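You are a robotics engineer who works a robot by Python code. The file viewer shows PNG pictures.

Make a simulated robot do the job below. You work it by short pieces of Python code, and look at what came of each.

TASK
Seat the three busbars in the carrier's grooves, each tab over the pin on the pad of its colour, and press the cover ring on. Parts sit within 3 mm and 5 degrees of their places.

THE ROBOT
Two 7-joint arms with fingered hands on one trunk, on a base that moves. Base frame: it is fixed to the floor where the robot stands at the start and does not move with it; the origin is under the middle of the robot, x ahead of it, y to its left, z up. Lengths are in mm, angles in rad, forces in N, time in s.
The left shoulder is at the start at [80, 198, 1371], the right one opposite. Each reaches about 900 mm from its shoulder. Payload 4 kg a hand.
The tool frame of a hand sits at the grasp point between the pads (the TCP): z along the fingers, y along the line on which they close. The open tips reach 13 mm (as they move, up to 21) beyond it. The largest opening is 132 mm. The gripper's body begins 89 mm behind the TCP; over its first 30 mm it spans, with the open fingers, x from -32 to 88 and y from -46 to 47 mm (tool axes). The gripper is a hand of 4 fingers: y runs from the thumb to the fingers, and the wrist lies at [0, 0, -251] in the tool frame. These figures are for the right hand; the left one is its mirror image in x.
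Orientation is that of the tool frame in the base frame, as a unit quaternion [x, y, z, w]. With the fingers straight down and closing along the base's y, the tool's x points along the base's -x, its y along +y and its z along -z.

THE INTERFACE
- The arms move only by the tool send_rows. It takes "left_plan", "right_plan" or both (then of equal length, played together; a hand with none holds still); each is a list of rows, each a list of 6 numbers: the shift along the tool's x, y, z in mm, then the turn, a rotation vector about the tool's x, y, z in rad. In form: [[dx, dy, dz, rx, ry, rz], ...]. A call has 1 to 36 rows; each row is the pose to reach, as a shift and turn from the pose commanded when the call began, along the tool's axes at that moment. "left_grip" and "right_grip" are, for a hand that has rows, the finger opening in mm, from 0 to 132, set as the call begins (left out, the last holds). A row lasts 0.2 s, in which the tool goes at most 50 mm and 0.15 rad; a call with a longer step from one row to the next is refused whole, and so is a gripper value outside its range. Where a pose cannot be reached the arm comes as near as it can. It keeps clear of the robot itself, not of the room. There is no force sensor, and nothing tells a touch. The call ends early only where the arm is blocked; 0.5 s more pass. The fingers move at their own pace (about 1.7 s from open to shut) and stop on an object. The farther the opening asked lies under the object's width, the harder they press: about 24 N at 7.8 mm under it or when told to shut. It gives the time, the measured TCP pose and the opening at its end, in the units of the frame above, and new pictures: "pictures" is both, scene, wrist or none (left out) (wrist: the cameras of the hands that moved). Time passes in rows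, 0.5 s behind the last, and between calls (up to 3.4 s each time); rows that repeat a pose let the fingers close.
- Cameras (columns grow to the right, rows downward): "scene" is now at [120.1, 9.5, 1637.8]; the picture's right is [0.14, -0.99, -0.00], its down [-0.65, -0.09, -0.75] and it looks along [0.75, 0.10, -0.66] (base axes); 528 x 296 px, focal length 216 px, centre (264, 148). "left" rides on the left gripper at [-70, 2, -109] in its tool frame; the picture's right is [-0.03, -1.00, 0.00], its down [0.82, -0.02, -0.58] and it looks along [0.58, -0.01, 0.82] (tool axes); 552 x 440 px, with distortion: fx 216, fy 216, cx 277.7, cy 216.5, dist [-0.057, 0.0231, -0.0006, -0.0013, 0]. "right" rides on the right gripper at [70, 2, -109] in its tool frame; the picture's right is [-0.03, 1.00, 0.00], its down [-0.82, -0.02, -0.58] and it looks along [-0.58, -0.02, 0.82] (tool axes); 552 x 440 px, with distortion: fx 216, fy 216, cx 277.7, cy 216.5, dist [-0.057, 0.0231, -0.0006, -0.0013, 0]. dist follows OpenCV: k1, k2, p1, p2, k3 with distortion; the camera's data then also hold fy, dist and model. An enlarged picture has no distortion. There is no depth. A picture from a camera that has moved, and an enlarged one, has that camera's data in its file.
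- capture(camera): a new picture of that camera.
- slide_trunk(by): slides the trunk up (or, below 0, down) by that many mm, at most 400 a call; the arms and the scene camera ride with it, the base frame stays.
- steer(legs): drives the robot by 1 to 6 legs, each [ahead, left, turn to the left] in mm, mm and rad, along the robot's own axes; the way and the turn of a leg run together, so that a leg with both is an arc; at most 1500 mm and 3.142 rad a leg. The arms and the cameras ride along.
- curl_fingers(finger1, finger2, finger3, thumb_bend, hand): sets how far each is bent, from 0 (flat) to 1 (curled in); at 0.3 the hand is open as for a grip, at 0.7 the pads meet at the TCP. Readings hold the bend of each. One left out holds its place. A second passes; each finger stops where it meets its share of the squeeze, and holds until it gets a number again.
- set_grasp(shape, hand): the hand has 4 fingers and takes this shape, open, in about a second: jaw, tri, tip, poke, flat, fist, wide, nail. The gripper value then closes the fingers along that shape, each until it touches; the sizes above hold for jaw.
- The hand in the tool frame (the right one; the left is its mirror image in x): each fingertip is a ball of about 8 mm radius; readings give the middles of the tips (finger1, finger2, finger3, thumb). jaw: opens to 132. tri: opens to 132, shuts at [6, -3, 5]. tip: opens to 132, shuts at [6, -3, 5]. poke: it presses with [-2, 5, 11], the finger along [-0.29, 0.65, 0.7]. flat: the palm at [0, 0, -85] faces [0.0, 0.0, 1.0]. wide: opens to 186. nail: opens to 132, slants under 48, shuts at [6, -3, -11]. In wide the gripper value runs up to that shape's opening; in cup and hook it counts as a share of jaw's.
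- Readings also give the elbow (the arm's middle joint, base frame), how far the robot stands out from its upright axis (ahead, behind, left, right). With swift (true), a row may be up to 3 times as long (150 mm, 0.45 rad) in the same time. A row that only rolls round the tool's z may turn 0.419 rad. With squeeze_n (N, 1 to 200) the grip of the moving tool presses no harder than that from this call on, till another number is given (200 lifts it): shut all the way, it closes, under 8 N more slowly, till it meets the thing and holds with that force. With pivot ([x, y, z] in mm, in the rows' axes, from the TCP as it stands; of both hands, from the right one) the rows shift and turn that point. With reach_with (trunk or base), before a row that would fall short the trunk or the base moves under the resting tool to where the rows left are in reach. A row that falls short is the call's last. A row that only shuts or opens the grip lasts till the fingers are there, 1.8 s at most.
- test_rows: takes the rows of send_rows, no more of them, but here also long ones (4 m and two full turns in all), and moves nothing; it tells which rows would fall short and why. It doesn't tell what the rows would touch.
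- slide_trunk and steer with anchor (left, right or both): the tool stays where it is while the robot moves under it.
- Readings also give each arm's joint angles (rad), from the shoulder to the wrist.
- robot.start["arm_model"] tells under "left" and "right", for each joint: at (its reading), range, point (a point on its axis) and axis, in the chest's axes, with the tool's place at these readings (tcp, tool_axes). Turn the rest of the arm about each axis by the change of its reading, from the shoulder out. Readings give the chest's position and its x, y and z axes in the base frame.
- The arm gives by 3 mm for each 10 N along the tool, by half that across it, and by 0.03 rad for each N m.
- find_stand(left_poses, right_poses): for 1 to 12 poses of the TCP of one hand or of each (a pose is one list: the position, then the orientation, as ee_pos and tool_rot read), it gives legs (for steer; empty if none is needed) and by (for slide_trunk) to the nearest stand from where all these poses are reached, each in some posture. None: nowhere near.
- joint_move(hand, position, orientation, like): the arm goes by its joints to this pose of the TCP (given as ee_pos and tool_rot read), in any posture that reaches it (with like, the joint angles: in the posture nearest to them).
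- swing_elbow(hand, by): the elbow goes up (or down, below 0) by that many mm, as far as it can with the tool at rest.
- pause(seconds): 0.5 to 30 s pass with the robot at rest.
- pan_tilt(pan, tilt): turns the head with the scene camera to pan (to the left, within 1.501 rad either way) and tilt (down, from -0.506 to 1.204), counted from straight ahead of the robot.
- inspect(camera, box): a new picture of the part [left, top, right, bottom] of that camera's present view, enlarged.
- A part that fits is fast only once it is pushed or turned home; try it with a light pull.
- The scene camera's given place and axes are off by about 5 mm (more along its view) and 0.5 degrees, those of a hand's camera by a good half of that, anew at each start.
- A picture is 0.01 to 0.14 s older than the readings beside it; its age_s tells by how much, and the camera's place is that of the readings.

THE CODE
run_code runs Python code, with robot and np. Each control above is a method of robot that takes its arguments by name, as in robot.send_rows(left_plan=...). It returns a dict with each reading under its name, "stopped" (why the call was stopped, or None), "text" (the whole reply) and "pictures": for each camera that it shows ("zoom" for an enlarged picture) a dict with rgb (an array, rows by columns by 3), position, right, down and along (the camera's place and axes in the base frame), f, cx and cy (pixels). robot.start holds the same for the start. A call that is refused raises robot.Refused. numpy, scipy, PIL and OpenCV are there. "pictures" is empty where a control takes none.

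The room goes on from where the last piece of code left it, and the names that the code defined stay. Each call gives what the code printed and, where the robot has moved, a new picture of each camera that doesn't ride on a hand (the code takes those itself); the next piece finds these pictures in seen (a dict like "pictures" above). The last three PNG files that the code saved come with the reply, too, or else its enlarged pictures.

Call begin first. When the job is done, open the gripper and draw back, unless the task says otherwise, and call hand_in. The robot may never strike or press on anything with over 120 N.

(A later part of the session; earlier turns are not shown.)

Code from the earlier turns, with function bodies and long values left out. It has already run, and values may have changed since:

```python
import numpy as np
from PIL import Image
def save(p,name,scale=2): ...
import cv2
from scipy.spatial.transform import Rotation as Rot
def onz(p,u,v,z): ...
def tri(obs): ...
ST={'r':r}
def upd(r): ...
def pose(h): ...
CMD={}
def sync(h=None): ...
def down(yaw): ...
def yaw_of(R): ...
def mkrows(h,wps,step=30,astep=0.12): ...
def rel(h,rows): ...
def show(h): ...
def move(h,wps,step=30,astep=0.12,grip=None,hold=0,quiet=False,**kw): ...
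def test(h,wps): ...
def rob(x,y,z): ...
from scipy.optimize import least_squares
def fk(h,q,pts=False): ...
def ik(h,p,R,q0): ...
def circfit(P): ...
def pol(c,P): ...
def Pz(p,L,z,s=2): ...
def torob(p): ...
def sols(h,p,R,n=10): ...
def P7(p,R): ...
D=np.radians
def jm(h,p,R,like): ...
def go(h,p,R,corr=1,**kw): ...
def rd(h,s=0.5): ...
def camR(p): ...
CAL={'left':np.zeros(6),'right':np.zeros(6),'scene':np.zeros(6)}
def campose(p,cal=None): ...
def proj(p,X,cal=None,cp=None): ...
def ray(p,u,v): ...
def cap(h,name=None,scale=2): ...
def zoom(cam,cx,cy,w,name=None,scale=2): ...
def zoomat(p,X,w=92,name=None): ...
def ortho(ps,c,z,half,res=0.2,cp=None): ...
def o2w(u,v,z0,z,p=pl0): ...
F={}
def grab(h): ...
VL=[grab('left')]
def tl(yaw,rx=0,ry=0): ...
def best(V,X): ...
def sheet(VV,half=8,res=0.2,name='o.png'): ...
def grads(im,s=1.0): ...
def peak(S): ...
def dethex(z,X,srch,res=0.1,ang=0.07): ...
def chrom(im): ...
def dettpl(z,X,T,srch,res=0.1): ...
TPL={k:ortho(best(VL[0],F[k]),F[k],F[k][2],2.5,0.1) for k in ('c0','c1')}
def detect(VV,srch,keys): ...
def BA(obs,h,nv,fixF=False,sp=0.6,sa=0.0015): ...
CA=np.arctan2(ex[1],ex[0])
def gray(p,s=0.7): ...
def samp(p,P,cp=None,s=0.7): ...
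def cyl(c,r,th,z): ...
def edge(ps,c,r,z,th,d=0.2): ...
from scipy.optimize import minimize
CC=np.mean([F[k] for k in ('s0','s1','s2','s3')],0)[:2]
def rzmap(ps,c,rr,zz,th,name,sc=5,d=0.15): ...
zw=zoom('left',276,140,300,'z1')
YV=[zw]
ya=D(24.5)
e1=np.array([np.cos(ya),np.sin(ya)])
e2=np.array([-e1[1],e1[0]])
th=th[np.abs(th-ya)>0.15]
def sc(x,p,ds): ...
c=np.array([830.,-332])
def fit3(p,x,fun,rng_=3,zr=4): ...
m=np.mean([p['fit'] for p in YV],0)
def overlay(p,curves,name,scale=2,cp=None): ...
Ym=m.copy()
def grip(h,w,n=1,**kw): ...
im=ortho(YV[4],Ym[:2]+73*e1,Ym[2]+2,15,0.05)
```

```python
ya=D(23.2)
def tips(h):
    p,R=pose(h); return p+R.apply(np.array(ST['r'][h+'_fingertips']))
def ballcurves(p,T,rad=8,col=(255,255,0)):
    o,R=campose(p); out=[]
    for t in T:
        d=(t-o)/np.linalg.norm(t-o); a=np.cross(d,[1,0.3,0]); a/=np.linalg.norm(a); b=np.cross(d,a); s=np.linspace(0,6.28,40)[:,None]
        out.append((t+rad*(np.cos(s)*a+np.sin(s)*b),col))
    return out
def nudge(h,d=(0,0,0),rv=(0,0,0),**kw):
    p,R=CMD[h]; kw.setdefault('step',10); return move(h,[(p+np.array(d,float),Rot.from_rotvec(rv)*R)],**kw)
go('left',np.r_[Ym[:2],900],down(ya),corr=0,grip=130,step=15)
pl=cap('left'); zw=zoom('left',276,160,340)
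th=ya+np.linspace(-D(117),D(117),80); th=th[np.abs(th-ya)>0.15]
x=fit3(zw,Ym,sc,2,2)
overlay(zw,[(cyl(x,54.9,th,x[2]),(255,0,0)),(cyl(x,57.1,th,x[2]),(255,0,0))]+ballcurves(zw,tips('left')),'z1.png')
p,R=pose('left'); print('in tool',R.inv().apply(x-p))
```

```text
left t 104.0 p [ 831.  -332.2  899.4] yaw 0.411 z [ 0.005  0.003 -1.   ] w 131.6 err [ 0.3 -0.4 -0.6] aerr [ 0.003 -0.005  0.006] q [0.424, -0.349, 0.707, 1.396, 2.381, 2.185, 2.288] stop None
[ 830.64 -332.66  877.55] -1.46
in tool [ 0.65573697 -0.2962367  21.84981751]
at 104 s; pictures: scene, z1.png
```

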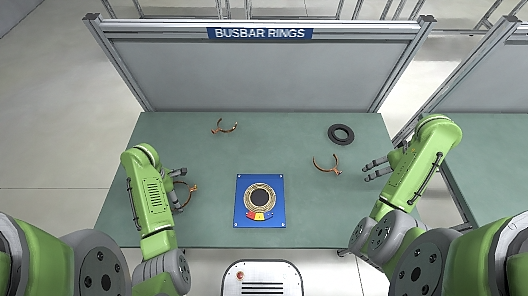

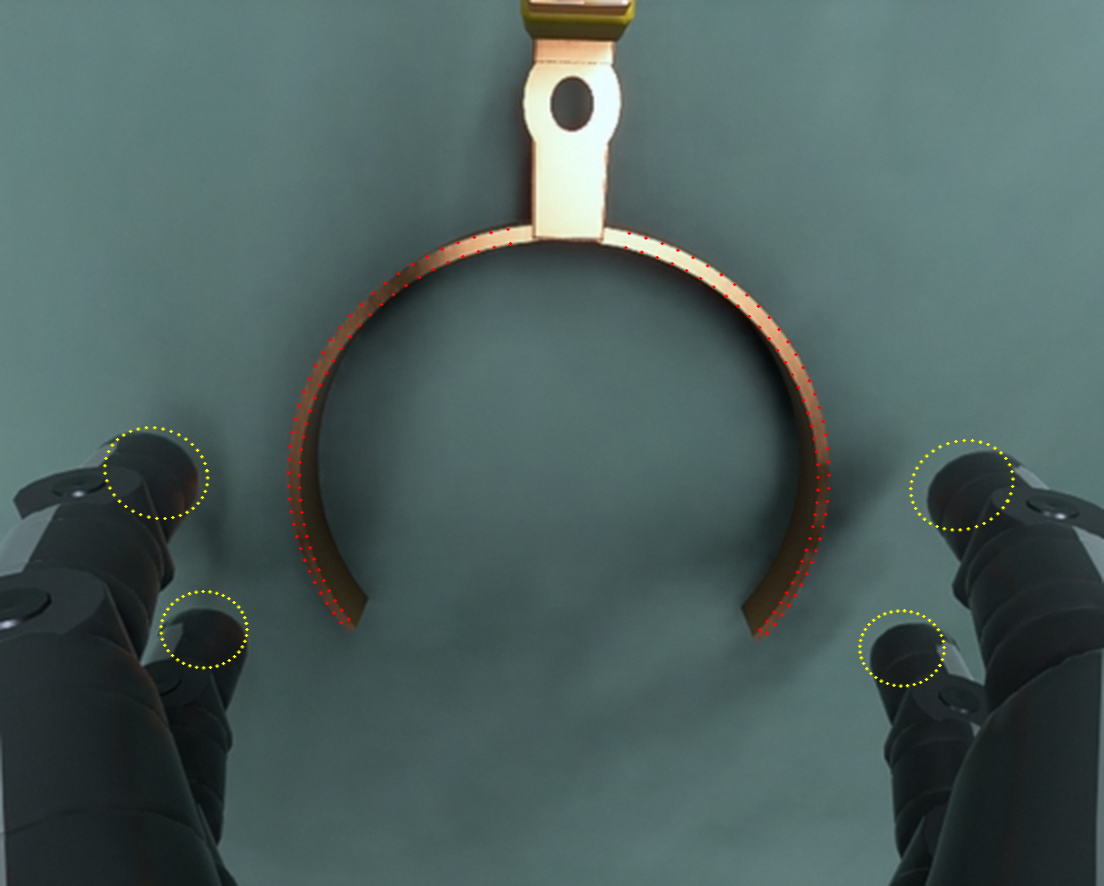

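```python
def intool(h,X):
    p,R=pose(h); return R.inv().apply(np.array(X)-p)
z0=CMD['left'][0][2]; print(z0)
nudge('left',(0,0,-16),step=6)
for i in range(6):
    zw=zoom('left',276,160,340); x=fit3(zw,Ym,sc,1,2)
    print('cmd z',CMD['left'][0][2].round(1),'ring in tool',intool('left',x).round(2),ST['r']['left_fingertips'])
    if i<5: nudge('left',(0,0,-2),hold=1)
save(zw,'z1.png')
```

```text
900.0
left t 104.8 p [ 831.  -332.2  884.3] yaw 0.411 z [ 0.005  0.003 -1.   ] w 131.6 err [ 0.3 -0.4  0.3] aerr [ 0.003 -0.005  0.006] q [0.424, -0.33, 0.663, 1.384, 2.416, 2.124, 2.325] stop None
[ 831.27 -331.52  877.81] -1.42
cmd z 884.0 ring in tool [-0.48  0.51  6.49] [[-17.3, 72.5, 5.5], [17.2, 73.4, 5.3], [18.3, -73.7, 5.2], [-18.4, -73.1, 5.8]]
left t 105.4 p [ 830.9 -332.9  882.1] yaw 0.411 z [ 0.004  0.003 -1.   ] w 131.6 err [ 0.2 -1.1  0.1] aerr [ 0.003 -0.004  0.006] q [0.422, -0.328, 0.656, 1.384, 2.421, 2.115, 2.332] stop None
[ 830.16 -332.76  877.33] -1.44
cmd z 882.0 ring in tool [0.64 0.42 4.77] [[-17.3, 72.5, 5.5], [17.2, 73.4, 5.3], [18.3, -73.7, 5.2], [-18.4, -73.1, 5.8]]
left t 105.9 p [ 832.2 -332.4  879.9] yaw 0.411 z [ 0.004  0.003 -1.   ] w 131.6 err [ 1.5 -0.6 -0.1] aerr [ 0.003 -0.004  0.006] q [0.422, -0.326, 0.653, 1.382, 2.424, 2.108, 2.335] stop None
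[ 830.66 -332.63  877.06] -1.39
cmd z 880.0 ring in tool [1.52 0.4  2.83] [[-17.3, 72.5, 5.5], [17.2, 73.4, 5.3], [18.3, -73.7, 5.2], [-18.4, -73.1, 5.8]]
left t 106.6 p [ 832.3 -333.5  878.3] yaw 0.411 z [ 0.002  0.002 -1.   ] w 131.6 err [ 1.6 -1.7  0.3] aerr [ 0.002 -0.002  0.006] q [0.422, -0.323, 0.644, 1.381, 2.431, 2.098, 2.34] stop None
[ 831.92 -331.15  876.58] -1.41
cmd z 878.0 ring in tool [-0.58  2.3   1.73] [[-17.3, 72.5, 5.5], [17.2, 73.4, 5.3], [18.3, -73.7, 5.2], [-18.4, -73.1, 5.8]]
left t 107.2 p [ 831.6 -331.   875. ] yaw 0.411 z [ 0.004  0.003 -1.   ] w 131.6 err [ 0.9  0.8 -1. ] aerr [ 0.003 -0.004  0.006] q [0.421, -0.318, 0.637, 1.375, 2.436, 2.089, 2.349] stop None
[ 831.07 -331.08  876.43] -1.39
cmd z 876.0 ring in tool [ 0.51  0.14 -1.44] [[-17.3, 72.5, 5.5], [17.2, 73.4, 5.3], [18.3, -73.7, 5.2], [-18.4, -73.1, 5.8]]
left t 107.7 p [ 831.7 -331.7  873.2] yaw 0.411 z [ 0.002  0.002 -1.   ] w 131.6 err [ 1.   0.1 -0.8] aerr [ 0.002 -0.002  0.006] q [0.422, -0.316, 0.634, 1.372, 2.44, 2.082, 2.351] stop None
[ 830.89 -331.37  877.49] -1.44
cmd z 874.0 ring in tool [ 0.61  0.63 -4.29] [[-17.3, 72.5, 5.5], [17.2, 73.4, 5.3], [18.3, -73.7, 5.2], [-18.4, -73.1, 5.8]]
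at 108 s; pictures: scene, z1.png
```

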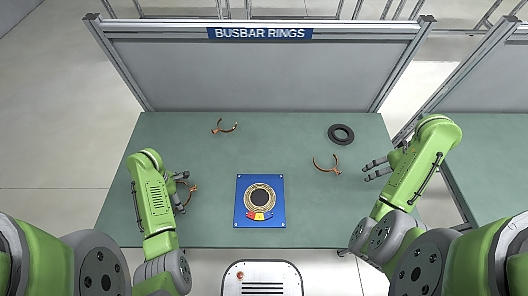

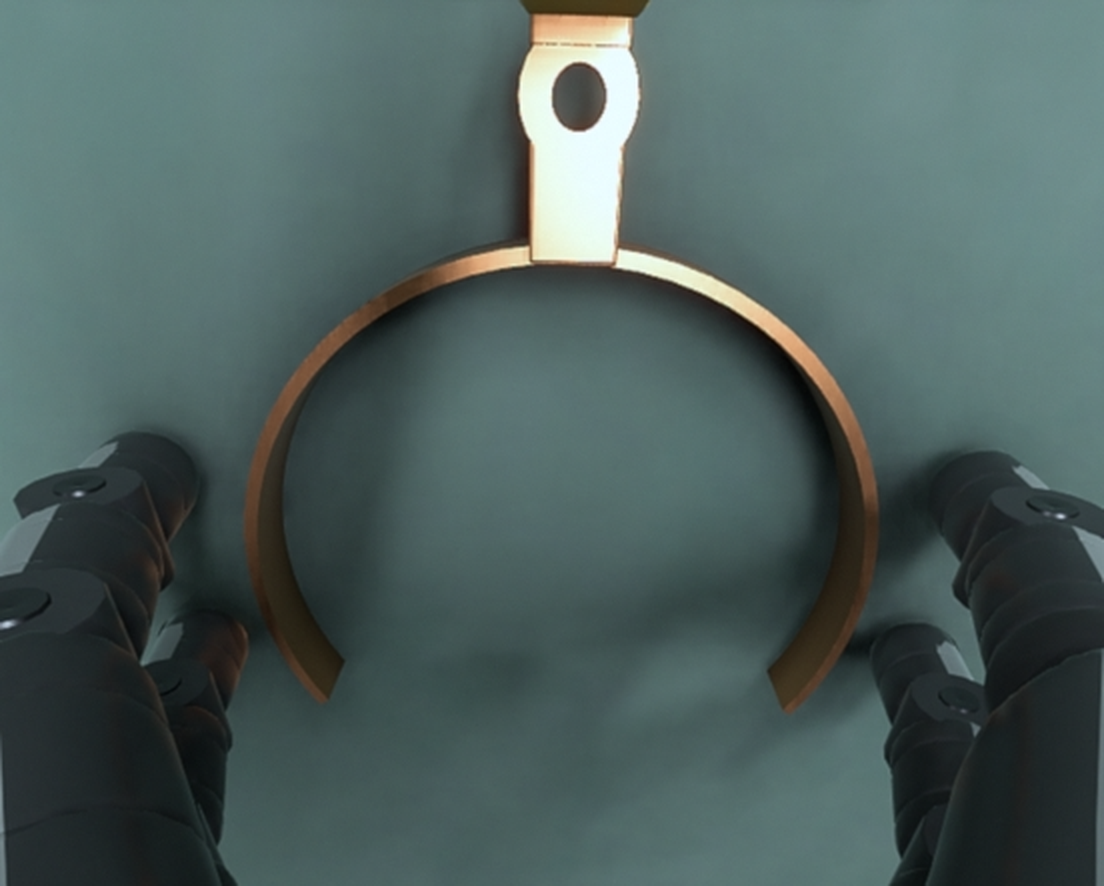

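```python
for i in range(3):
    nudge('left',(0,0,-1.5),hold=1)
    zw=zoom('left',276,160,340); x=fit3(zw,Ym,sc,1,2); it=intool('left',x)
    print('cmd z',CMD['left'][0][2].round(1),'ring in tool',it.round(2),ST['r']['left_fingertips'])
    if it[2]-(CMD['left'][0][2]-878)>1.8: break
save(zw,'z1.png')
zoom('scene',178,200,88,'z2');
```

```text
left t 108.2 p [ 832.  -332.3  872.8] yaw 0.411 z [ 0.004  0.003 -1.   ] w 131.7 err [ 1.3 -0.5  0.3] aerr [ 0.003 -0.004  0.006] q [0.421, -0.314, 0.63, 1.372, 2.442, 2.079, 2.354] stop None
[ 830.77 -331.37  878.22] -1.43
cmd z 872.5 ring in tool [ 0.73  1.35 -5.42] [[-17.3, 72.5, 5.5], [17.2, 73.4, 5.3], [18.3, -73.7, 5.2], [-18.4, -73.1, 5.8]]
left t 108.8 p [ 831.7 -332.2  872.3] yaw 0.411 z [ 0.004  0.003 -1.   ] w 131.6 err [ 1.  -0.4  1.3] aerr [ 0.003 -0.004  0.006] q [0.422, -0.311, 0.628, 1.368, 2.443, 2.077, 2.354] stop None
[ 830.68 -331.36  878.15] -1.43
cmd z 871.0 ring in tool [ 0.58  1.18 -5.86] [[-17.3, 72.5, 5.5], [17.2, 73.4, 5.3], [18.3, -73.7, 5.2], [-17.8, -72.8, 5.5]]
left t 109.6 p [ 830.8 -332.3  872.3] yaw 0.411 z [ 0.001  0.004 -1.   ] w 128.4 err [ 0.1 -0.5  2.8] aerr [ 0.004 -0.001  0.006] q [0.421, -0.311, 0.625, 1.37, 2.445, 2.07, 2.36] stop None
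[ 831.36 -331.1   876.34] -1.46
cmd z 869.5 ring in tool [-1.    0.89 -4.03] [[-17.3, 72.5, 5.5], [17.2, 73.4, 5.3], [17.4, -73.3, 5.9], [-17.8, -72.8, 5.5]]
at 110 s; pictures: scene, z1.png, z2.png
```

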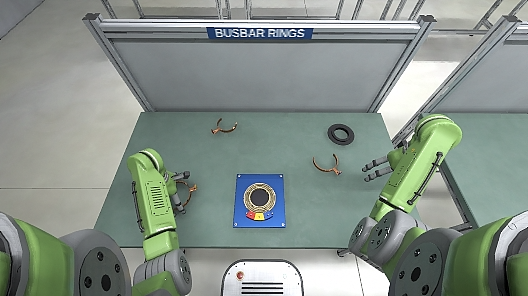

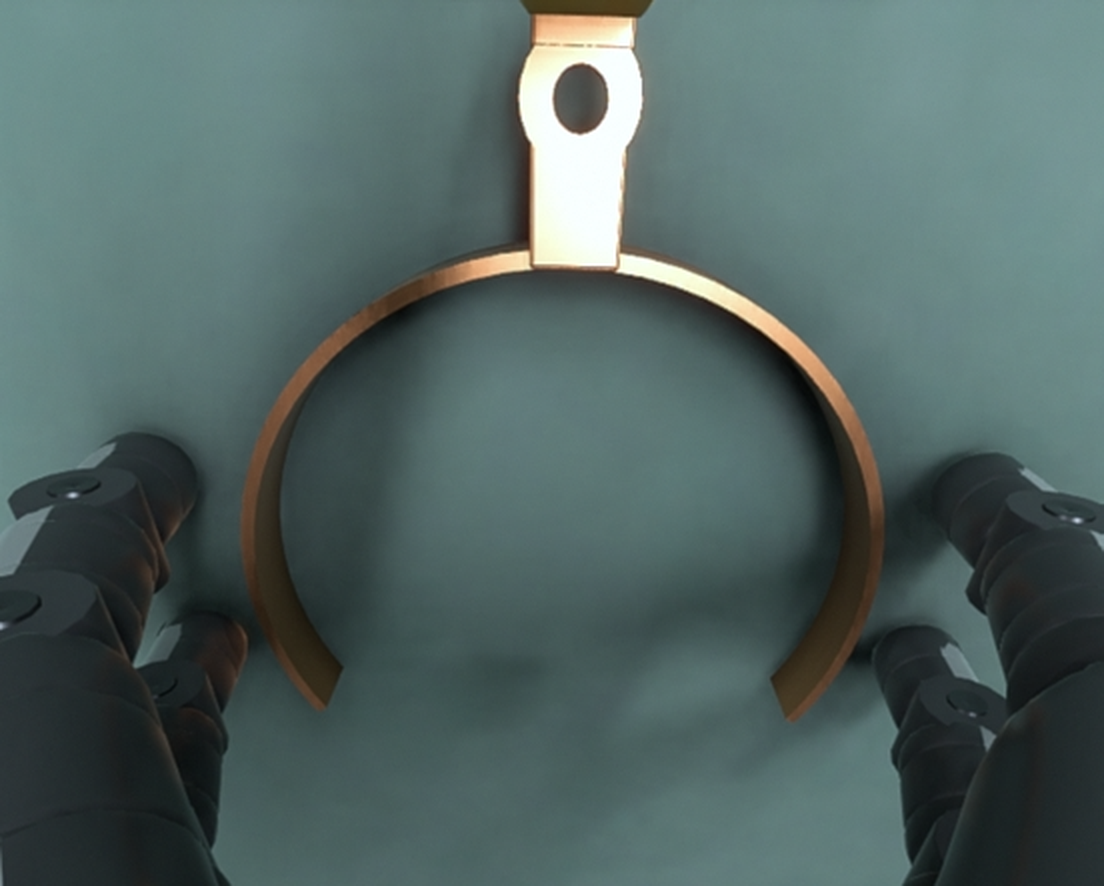

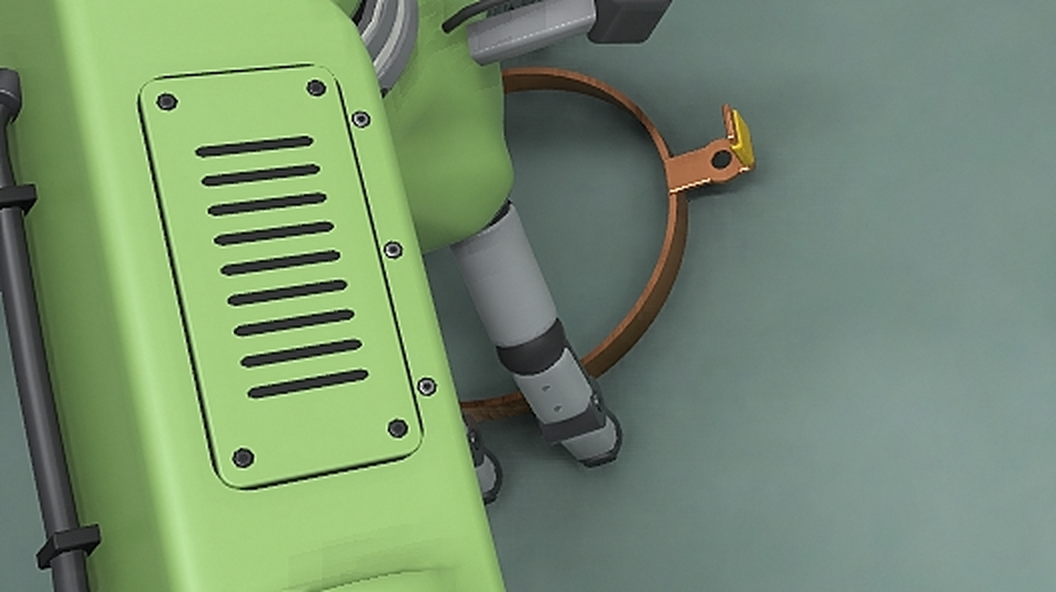

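```python
MOUNT={}
def mount_from(h,VV):
    Rs=Rot.from_matrix([V['pose'][1].inv().as_matrix()@camR(V['p']) for V in VV]).mean().as_matrix()
    ps=np.array([V['pose'][1].inv().apply(V['p']['position']-V['pose'][0]) for V in VV]); print(ps.mean(0),ps.std(0))
    c=CAL[h]; MOUNT[h]=(ps.mean(0)+Rs@c[:3],Rs@cv2.Rodrigues(c[3:])[0])
mount_from('left',VL)
def toolpose(p):
    o,R=campose(p); mo,mR=MOUNT[p['cam']]; Rt=R@mR.T; return o-Rt@mo,Rot.from_matrix(Rt)
def intool(p,X):
    o,R=toolpose(p); return R.inv().apply(np.array(X)-o)
print(intool(zw,x))
nudge('left',(0,0,7.5),hold=1)
zw=zoom('left',276,160,340); x=fit3(zw,Ym,sc,1,2); print(intool(zw,x))
grip('left',120)
r=grip('left',0,squeeze_n=16)
zw=zoom('left',276,160,340); x=fit3(zw,Ym,sc,2,2); print(intool(zw,x)); save(zw,'z1.png')
zoom('scene',178,200,88,'z2');
```

```text
[ -69.55953314    1.80159377 -110.03693932] [1.02705999 0.72689426 0.89729413]
[ 0.59215608 -0.01275149 -5.93078029]
left t 110.3 p [ 831.7 -333.3  877.9] yaw 0.411 z [ 0.004  0.003 -1.   ] w 129.5 err [ 1.  -1.5  0.9] aerr [ 0.003 -0.004  0.006] q [0.421, -0.325, 0.642, 1.382, 2.429, 2.1, 2.344] stop None
[ 829.8  -331.86  878.43] -1.44
[ 1.07567486  1.55758781 -0.2302462 ]
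grip 120 -> 118.3 [[-18.1, 66.8, 5.9], [18.6, 67.2, 5.8], [18.0, -67.2, 6.2], [-18.0, -67.6, 4.6]] [0.34, 0.34, 0.34, 0.35] p [831.6, -332.9, 878.0] None
grip 0 -> 104.6 [[-17.9, 58.5, 6.6], [18.0, 59.2, 4.9], [17.8, -60.2, 6.0], [-19.2, -59.1, 6.2]] [0.39, 0.39, 0.39, 0.39] p [831.5, -332.9, 878.2] None
[ 830.89 -333.38  878.29] -1.28
[ 0.70979791 -0.82509001  0.14332104]
at 113 s; pictures: scene, z1.png, z2.png
```

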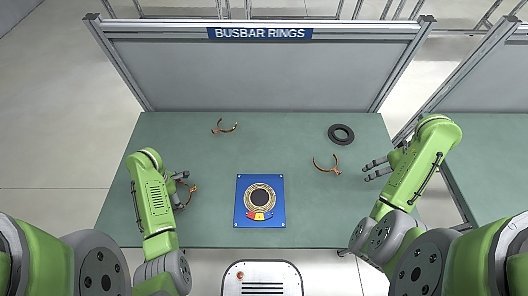

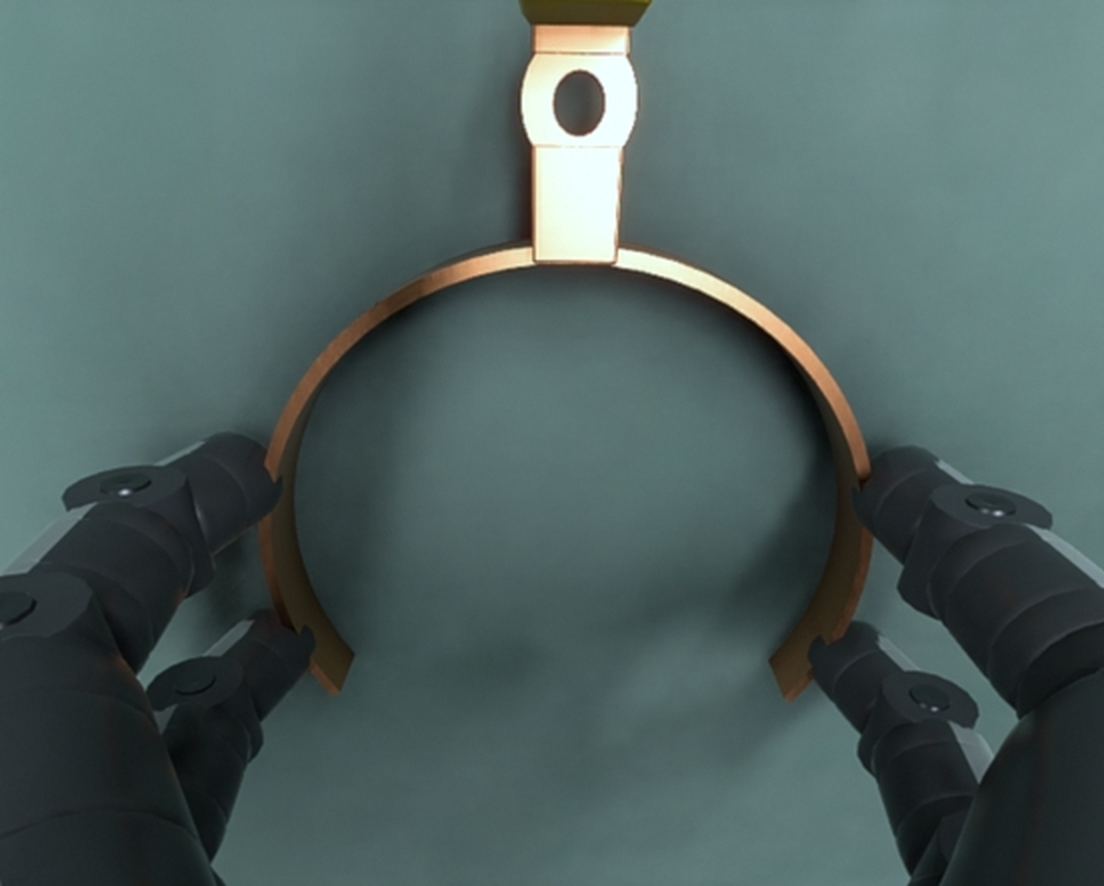

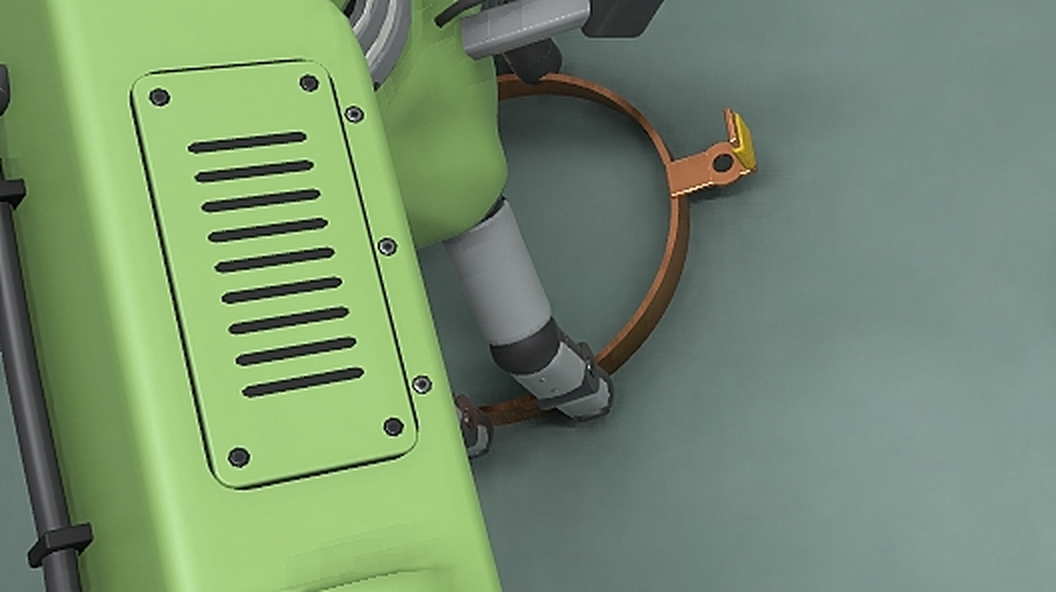

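```python
def barcurves(Rr,tab,hole=True,n=70):
    t=np.linspace(-D(117),D(117),n); t=t[np.abs(t-tab)>8/Rr]
    E=[]
    for r_,sg in ((Rr-1.1,-1),(Rr+1.1,1)):
        P=np.c_[r_*np.cos(t),r_*np.sin(t),0*t]; N=np.c_[np.cos(t),np.sin(t),0*t]; E.append((P,N))
    s=np.linspace(0,2*np.pi,24,endpoint=False); N=np.c_[np.cos(s),np.sin(s),0*s]
    E.append((np.array([73*np.cos(tab),73*np.sin(tab),HZ])+3.25*N,N))
    u=np.array([np.cos(tab),np.sin(tab),0]); v=np.array([-u[1],u[0],0]); l=np.linspace(Rr+2,66,8)[:,None]
    for sg in (1,-1): E.append((l*u+sg*6*v+[0,0,HZ],np.tile(v,(8,1))))
    return np.vstack([e[0] for e in E]),np.vstack([e[1] for e in E])
HZ=1.5
def barT(x): return Rot.from_rotvec([x[3],x[4],0])*Rot.from_euler('z',x[5])
def barscore(x,ps,PN,d):
    R=barT(x); P=R.apply(PN[0])+x[:3]; N=R.apply(PN[1]); t=0
    for p in ps:
        a,ok=samp(p,P-d*N); b,_=samp(p,P+d*N); t+=(np.tanh(np.linalg.norm(a-b,axis=-1)/40)*ok).sum()/len(P)
    return -t/len(ps)
def barfit(ps,x0,PN,srch=2,free=(0,1,2,3,4,5)):
    x0=np.array(x0,float); b=(barscore(x0,ps,PN,0.6),x0)
    if srch:
        g=np.arange(-srch,srch+.1,1)
        for dx in g:
          for dy in g:
            for dz in (-2,0,2):
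              for da in (-0.02,0,0.02):
                x=x0+[dx,dy,dz,0,0,da]; s=barscore(x,ps,PN,0.6)
                if s<b[0]: b=(s,x)
    x=b[1].copy(); fr=list(free); S=np.array([1,1,1,.02,.02,.015])[fr]
    for d,st in ((0.5,0.6),(0.25,0.3),(0.18,0.15)):
        def f(y):
            xx=x.copy(); xx[fr]+=y*S; return barscore(xx,ps,PN,d)
        s=minimize(f,np.zeros(len(fr)),method='Nelder-Mead',options=dict(initial_simplex=np.r_[np.zeros((1,len(fr))),np.eye(len(fr))*st],xatol=0.01,fatol=1e-4,maxfev=600)); x[fr]+=s.x*S
    return x,-s.fun
def barworld(x,PN): return barT(x).apply(PN[0])+x[:3]
PNY=barcurves(56,0)
# tab height from the earlier multi-view pictures
for HZ in (0,1,1.5,2,2.5,3):
    PNY=barcurves(56,0); xx,s=barfit([YV[i] for i in (0,2,3,4)],np.r_[Ym,0,0,ya],PNY,0); print(HZ,xx.round(3),round(s,3))
nudge('left',(0,0,12),step=4)
zw=zoom('left',276,160,340); save(zw,'z1.png'); print(ST['r']['left_fingertips'])
```

```text
0 [ 8.30801e+02 -3.31764e+02  8.77749e+02  7.00000e-03 -1.60000e-02
  4.06000e-01] 0.59
1 [ 8.30782e+02 -3.31784e+02  8.77704e+02  5.00000e-03 -8.00000e-03
  4.07000e-01] 0.602
1.5 [ 8.30782e+02 -3.31816e+02  8.77652e+02  4.00000e-03 -4.00000e-03
  4.08000e-01] 0.605
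2 [ 8.30785e+02 -3.31831e+02  8.77596e+02  3.00000e-03 -2.00000e-03
  4.09000e-01] 0.606
2.5 [ 8.30762e+02 -3.31844e+02  8.77570e+02  1.00000e-03  3.00000e-03
  4.09000e-01] 0.605
3 [ 8.30758e+02 -3.31867e+02  8.77535e+02 -1.00000e-03  6.00000e-03
  4.09000e-01] 0.604
left t 113.9 p [ 832.3 -331.8  890.4] yaw 0.411 z [ 0.004  0.003 -1.   ] w 103.9 err [1.6 0.  1.4] aerr [ 0.003 -0.004  0.006] q [0.419, -0.337, 0.672, 1.396, 2.402, 2.147, 2.316] stop None
[[-17.9, 58.5, 6.6], [18.0, 59.2, 4.9], [17.8, -60.2, 6.0], [-19.2, -59.1, 6.2]]
at 114 s; pictures: scene, z1.png
```

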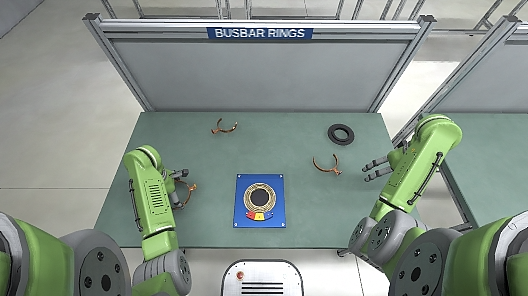

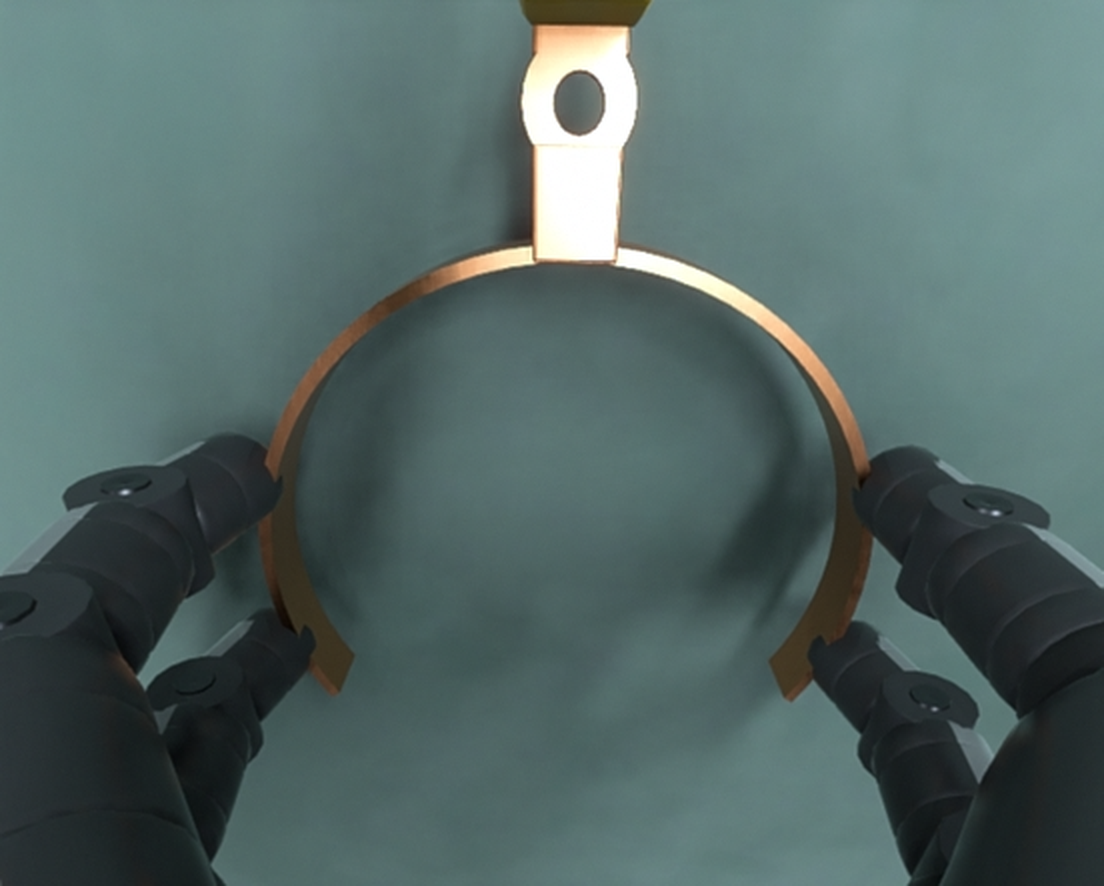

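```python
np.set_printoptions(suppress=True,linewidth=160)
HZ=2.2; PNY=barcurves(56,0)
def bar_in_tool(p,x):
    o,R=toolpose(p); return R.inv().apply(x[:3]-o),R.inv()*barT(x)
def bar_from_tool(p,it):
    o,R=toolpose(p); Rb=R*it[1]; z=Rb.apply([0,0,1]); ax=np.cross([0,0,1],z); rv=ax/max(np.linalg.norm(ax),1e-9)*np.arcsin(np.linalg.norm(ax))
    yaw=(Rot.from_rotvec(rv).inv()*Rb).as_rotvec()[2]
    return np.r_[o+R.apply(it[0]),rv[:2],yaw]
o,R=toolpose(zw); xx,s=barfit([zw],np.r_[o+R.apply([0.7,-0.8,0.1]),0,0,ya],PNY,1); print(xx.round(3),s)
IT=bar_in_tool(zw,xx); print(IT[0],IT[1].as_matrix().round(3))
YC=CA-np.pi/2
nudge('left',(0,0,55),step=12)
sync('left'); move('left',[((1000,-330,950),down(D(-35))),(np.r_[CC,945],down(YC))],step=22,astep=0.09)
go('left',np.r_[CC,922],down(YC),corr=0,step=8)
zw=zoom('left',276,160,400,'z1')
```

```text
[ 832.069 -333.018  888.703    0.       0.015    0.42 ] 0.6210013628005981
[ 0.64603354 -0.97069264  0.17405434] [[-1.     0.009 -0.018]
 [ 0.009  1.    -0.005]
 [ 0.017 -0.005 -1.   ]]
left t 115.5 p [ 830.9 -333.1  945.3] yaw 0.411 z [ 0.004  0.003 -1.   ] w 103.9 err [ 0.2 -1.3  1.3] aerr [ 0.003 -0.004  0.006] q [0.422, -0.396, 0.834, 1.431, 2.253, 2.375, 2.164] stop None
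left t 120.5 p [1157.9 -320.3  943.1] yaw -1.499 z [ 0.  0. -1.] w 103.9 err [ 2.1  0.9 -1.9] aerr [ 0.     0.    -0.004] q [-0.557, -0.421, 0.958, 1.286, 2.306, 2.295, 1.29] stop None
left t 121.6 p [1156.3 -321.9  922.4] yaw -1.499 z [ 0.001 -0.001 -1.   ] w 103.9 err [ 0.5 -0.7  0.4] aerr [-0.001 -0.001 -0.004] q [-0.55, -0.401, 0.892, 1.286, 2.354, 2.22, 1.333] stop None
at 122 s; pictures: scene, z1.png
```

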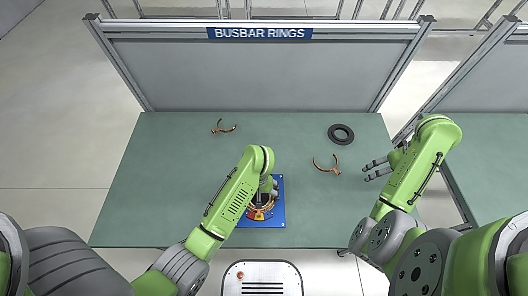

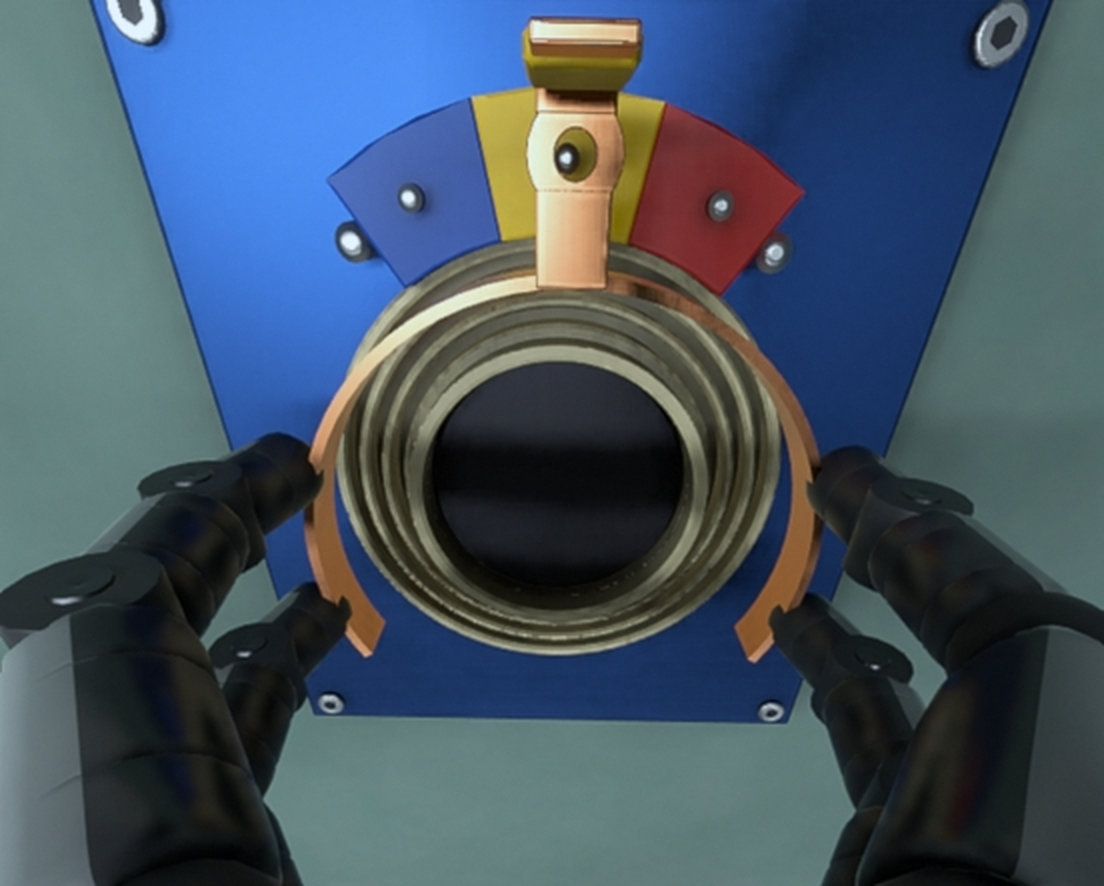

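```python
V12=VL[12]
for k,(u,v) in dict(c2=(446,921),c3=(627,908),c4=(773,829),c5=(289,866),c6=(700,741),c7=(348,767)).items():
    X=np.array([1055+0.2*u,-220-0.2*v,888]); o,_=campose(V12['p']); F[k]=o+(X-o)*(890.55-o[2])/(888-o[2])
for k in ('c2','c3','c4','c5','c6','c7'):
    z=best(VL[3] if k in('c2','c3') else VL[12],F[k]); 
    if z is None: z=best(VL[1],F[k])
    TPL[k]=ortho(z,F[k],F[k][2],2.5,0.1)
Image.fromarray(np.hstack([TPL[k] for k in sorted(TPL)])).resize((1224,153)).save('o.png')
LK=['s0','s1','s2','s3','c0','c1','c2','c3','c4','c5','c6','c7']
def locate(h,srch=3,verbose=True,guess=None):
    p=cap(h); o,R=campose(p)
    if guess is not None: o,R=guess(o,R)
    p['fix']=(o,R); zs={}
    for k,X in dict(s0=F['s0'],s1=F['s1'],s2=F['s2'],s3=F['s3'],A=(F['c5']+F['c0'])/2,B=(F['c4']+F['c1'])/2).items():
        u,v=proj(p,X)[0]
        if 4<u<548 and 4<v<350: zs[k]=zoom(h,u,v,110 if k in 'AB' else 92)
    zs['W']=zoom(h,276,160,340)
    V=dict(p=p,zs=zs,pose=pose(h)); cp=(o,R)
    for sr in (srch,1):
        for z in zs.values(): z['fix']=cp
        ob=detect([V],sr,LK)
        def f(x):
            c=(o+x[:3],cv2.Rodrigues(x[3:])[0]@R)
            return np.r_[np.concatenate([(proj(z,F[k],cp=c)[0]-uv)/z['f']*1240 for i,k,z,uv,s in ob]),x[:3]/3,x[3:]/0.004]
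        s=least_squares(f,np.zeros(6),loss='soft_l1',f_scale=1,x_scale=[1,1,1,.01,.01,.01]); cp=(o+s.x[:3],cv2.Rodrigues(s.x[3:])[0]@R)
    for z in list(zs.values())+[p]: z['fix']=cp
    if verbose: print('loc',s.x.round(3),{o_[1]:round(float(np.linalg.norm(e)),1) for o_,e in zip(ob,s.fun[:-6].reshape(-1,2))})
    return V
tt=np.linspace(0,2*np.pi,120)
def carcurves(): return [(cyl(CC,36,tt,892.2),(0,255,0)),(cyl(CC,61.1,tt,883.5),(0,255,0))]
def status(h,PN,tab,name='z1.png',srch=1,**kw):
    global IT,XB,VV
    VV=locate(h,**kw); W=VV['zs']['W']
    XB,s=barfit([W],bar_from_tool(W,IT),PN,srch); IT=bar_in_tool(W,XB)
    hole=XB[:3]+barT(XB).apply([73*np.cos(tab),73*np.sin(tab),0]); pin=CC+73*np.array([np.cos(YC+tab),np.sin(YC+tab)])
    print('bar dxy',(XB[:2]-CC).round(2),'top z %.2f'%XB[2],'tilt',XB[3:5].round(4),'dyaw %.4f'%(XB[5]-YC),'hole-pin',(hole[:2]-pin).round(2),'hole z %.1f'%hole[2],'score %.2f'%s,'intool',IT[0].round(2))
    overlay(W,carcurves()+[(barworld(XB,PN),(255,0,0))],name)
status('left',PNY,0)
# pin positions from earlier views
for k,a0 in (('pr',-25.5),('py',0),('pb',25.5)):
    ps=[best(V,F[k]) for V in VL]; ps=[p for p in ps if p is not None]; a=YC+D(a0); x0=np.r_[CC+73*np.array([np.cos(a),np.sin(a)]),896]
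    s=minimize(lambda x:-edge(ps,x[:2],0.95,x[2],tt[::4],0.12),x0,method='Nelder-Mead',options=dict(initial_simplex=x0+np.r_[np.zeros((1,3)),np.eye(3)*0.3],xatol=0.01)); F[k]=s.x
    print(k,s.x.round(2),pol(CC,s.x)[0],round(pol(CC,s.x)[1]-np.degrees(YC),2))
```

```text
loc [-0.188  0.148  0.04  -0.001 -0.002 -0.   ] {'s0': 0.3, 's1': 0.2, 's3': 0.3, 'c0': 0.3, 'c1': 0.3, 'c2': 1.0, 'c3': 0.8, 'c4': 0.5, 'c5': 0.5, 'c6': 2.3, 'c7': 1.4}
bar dxy [-1.44  0.35] top z 922.12 tilt [ 0.0197 -0.0058] dyaw 0.0052 hole-pin [-1.05  0.39] hole z 920.7 score 0.70 intool [ 0.7  -0.98  0.07]
pr [1130.12 -389.6   894.89] 73.1 -24.94
py [1161.48 -394.13  895.97] 73.2 0.16
pb [1191.72 -385.03  895.13] 73.3 25.06
at 122 s; pictures: o.png, z1.png
```

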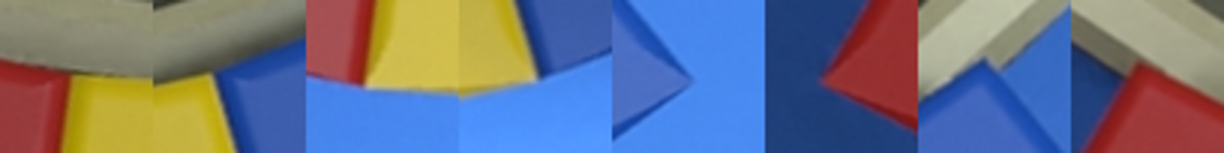

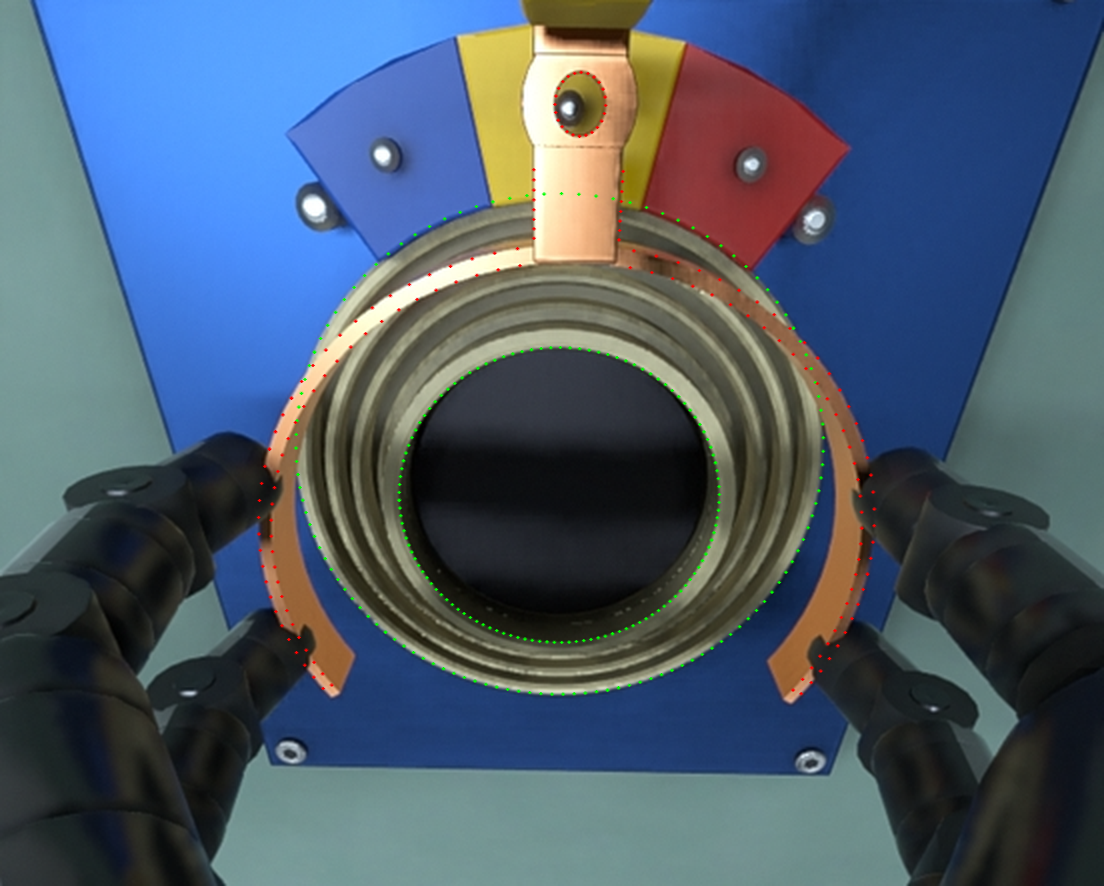

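```python
LK=['s0','s1','s2','s3','c0','c1','c2','c3','c4','c5']
def align(h,ztop,gain=1.0,rot=True,step=5):
    d=np.r_[gain*(CC-XB[:2]),ztop-XB[2]]; nudge(h,d,(0,0,gain*(YC-XB[5]) if rot else 0),step=step,hold=2)
align('left',901); status('left',PNY,0)
```

```text
left t 123.5 p [1157.5 -321.3  900.5] yaw -1.499 z [ 0.003  0.    -1.   ] w 103.9 err [ 0.3  0.2 -0.4] aerr [ 0.    -0.003  0.002] q [-0.553, -0.374, 0.824, 1.276, 2.405, 2.136, 1.386] stop None
loc [ 1.245  0.261  0.119  0.    -0.001  0.   ] {'s0': 0.1, 's1': 0.1, 'c0': 0.7, 'c1': 0.4, 'c2': 1.3, 'c4': 0.2, 'c5': 0.5}
bar dxy [-0.3 -0.2] top z 900.41 tilt [ 0.0243 -0.0046] dyaw 0.0059 hole-pin [ 0.14 -0.15] hole z 898.7 score 0.67 intool [ 0.72 -0.95  0.12]
at 124 s; pictures: scene, z1.png
```

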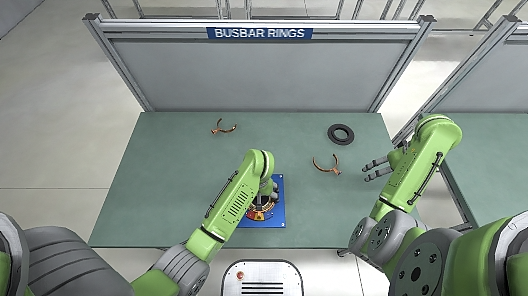

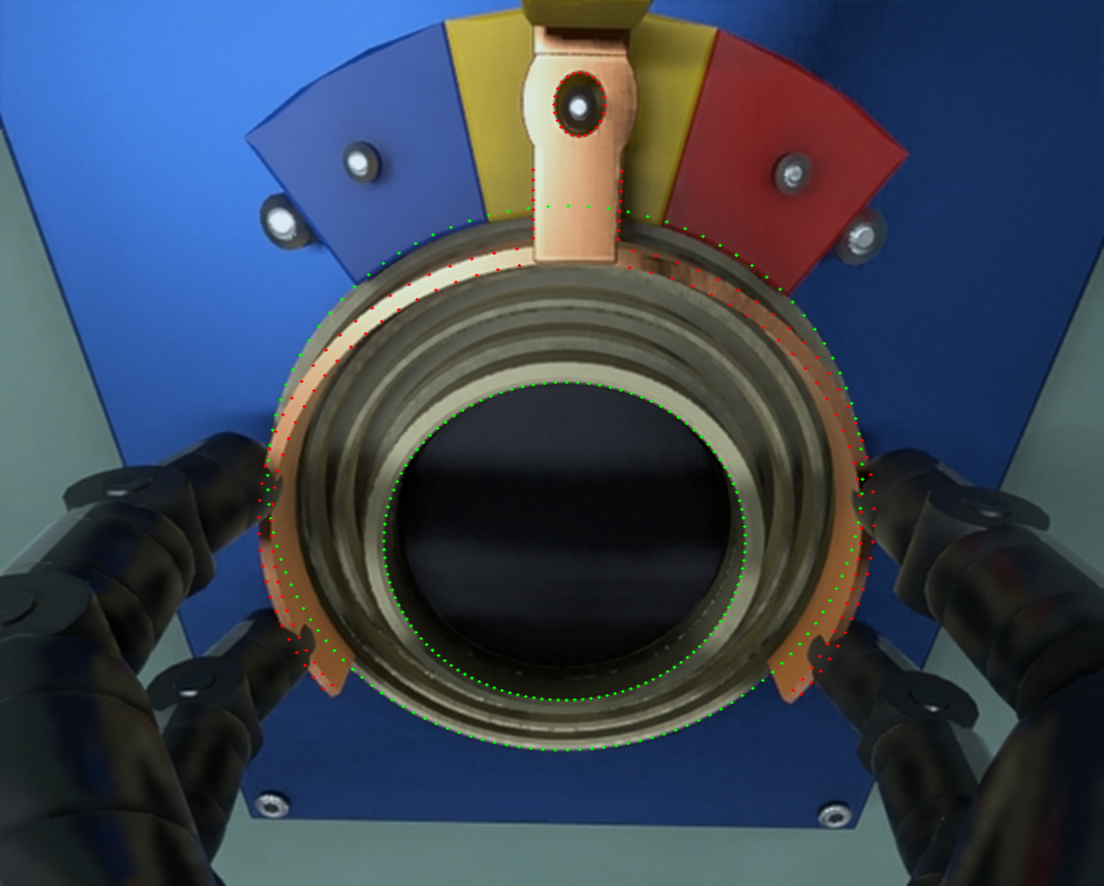

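```python
align('left',896.5,gain=0.7,rot=False,step=2); status('left',PNY,0)
if abs(IT[0][2]-0.1)<0.6:
    align('left',893.5,gain=0.5,rot=False,step=1.5); status('left',PNY,0)
print(ST['r']['left_fingertips'])
zoom('scene',260,205,88,'z2');
```

```text
left t 124.8 p [1155.2 -322.4  898.3] yaw -1.499 z [ 0.003  0.    -1.   ] w 103.9 err [-2.2 -1.   1.3] aerr [ 0.    -0.003  0.002] q [-0.553, -0.37, 0.815, 1.272, 2.412, 2.126, 1.393] stop None
loc [ 0.067 -0.489  0.241  0.    -0.    -0.001] {'s0': 0.1, 's1': 0.3, 'c0': 0.7, 'c1': 0.5, 'c2': 2.6, 'c4': 0.3, 'c5': 0.4}
bar dxy [-0.39 -0.14] top z 897.34 tilt [ 0.0249 -0.0038] dyaw 0.0058 hole-pin [ 0.04 -0.08] hole z 895.6 score 0.68 intool [ 0.74 -0.93  0.11]
left t 126.3 p [1157.3 -322.   893.5] yaw -1.499 z [ 0.003  0.    -1.   ] w 103.9 err [-0.3 -0.7  0.4] aerr [ 0.    -0.003  0.002] q [-0.555, -0.365, 0.803, 1.269, 2.421, 2.11, 1.403] stop None
loc [ 0.243 -1.155 -0.195 -0.     0.     0.   ] {'s0': 0.1, 's1': 0.3, 'c0': 0.7, 'c1': 0.4, 'c2': 2.2, 'c4': 0.3, 'c5': 1.1}
bar dxy [ 0.31 -0.36] top z 893.24 tilt [ 0.0282 -0.0035] dyaw 0.0059 hole-pin [ 0.74 -0.3 ] hole z 891.2 score 0.65 intool [ 0.72 -0.91  0.16]
[[-17.9, 58.5, 6.6], [18.0, 59.2, 4.9], [17.8, -60.2, 6.0], [-17.7, -59.0, 5.6]]
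at 126 s; pictures: scene, z1.png, z2.png
```

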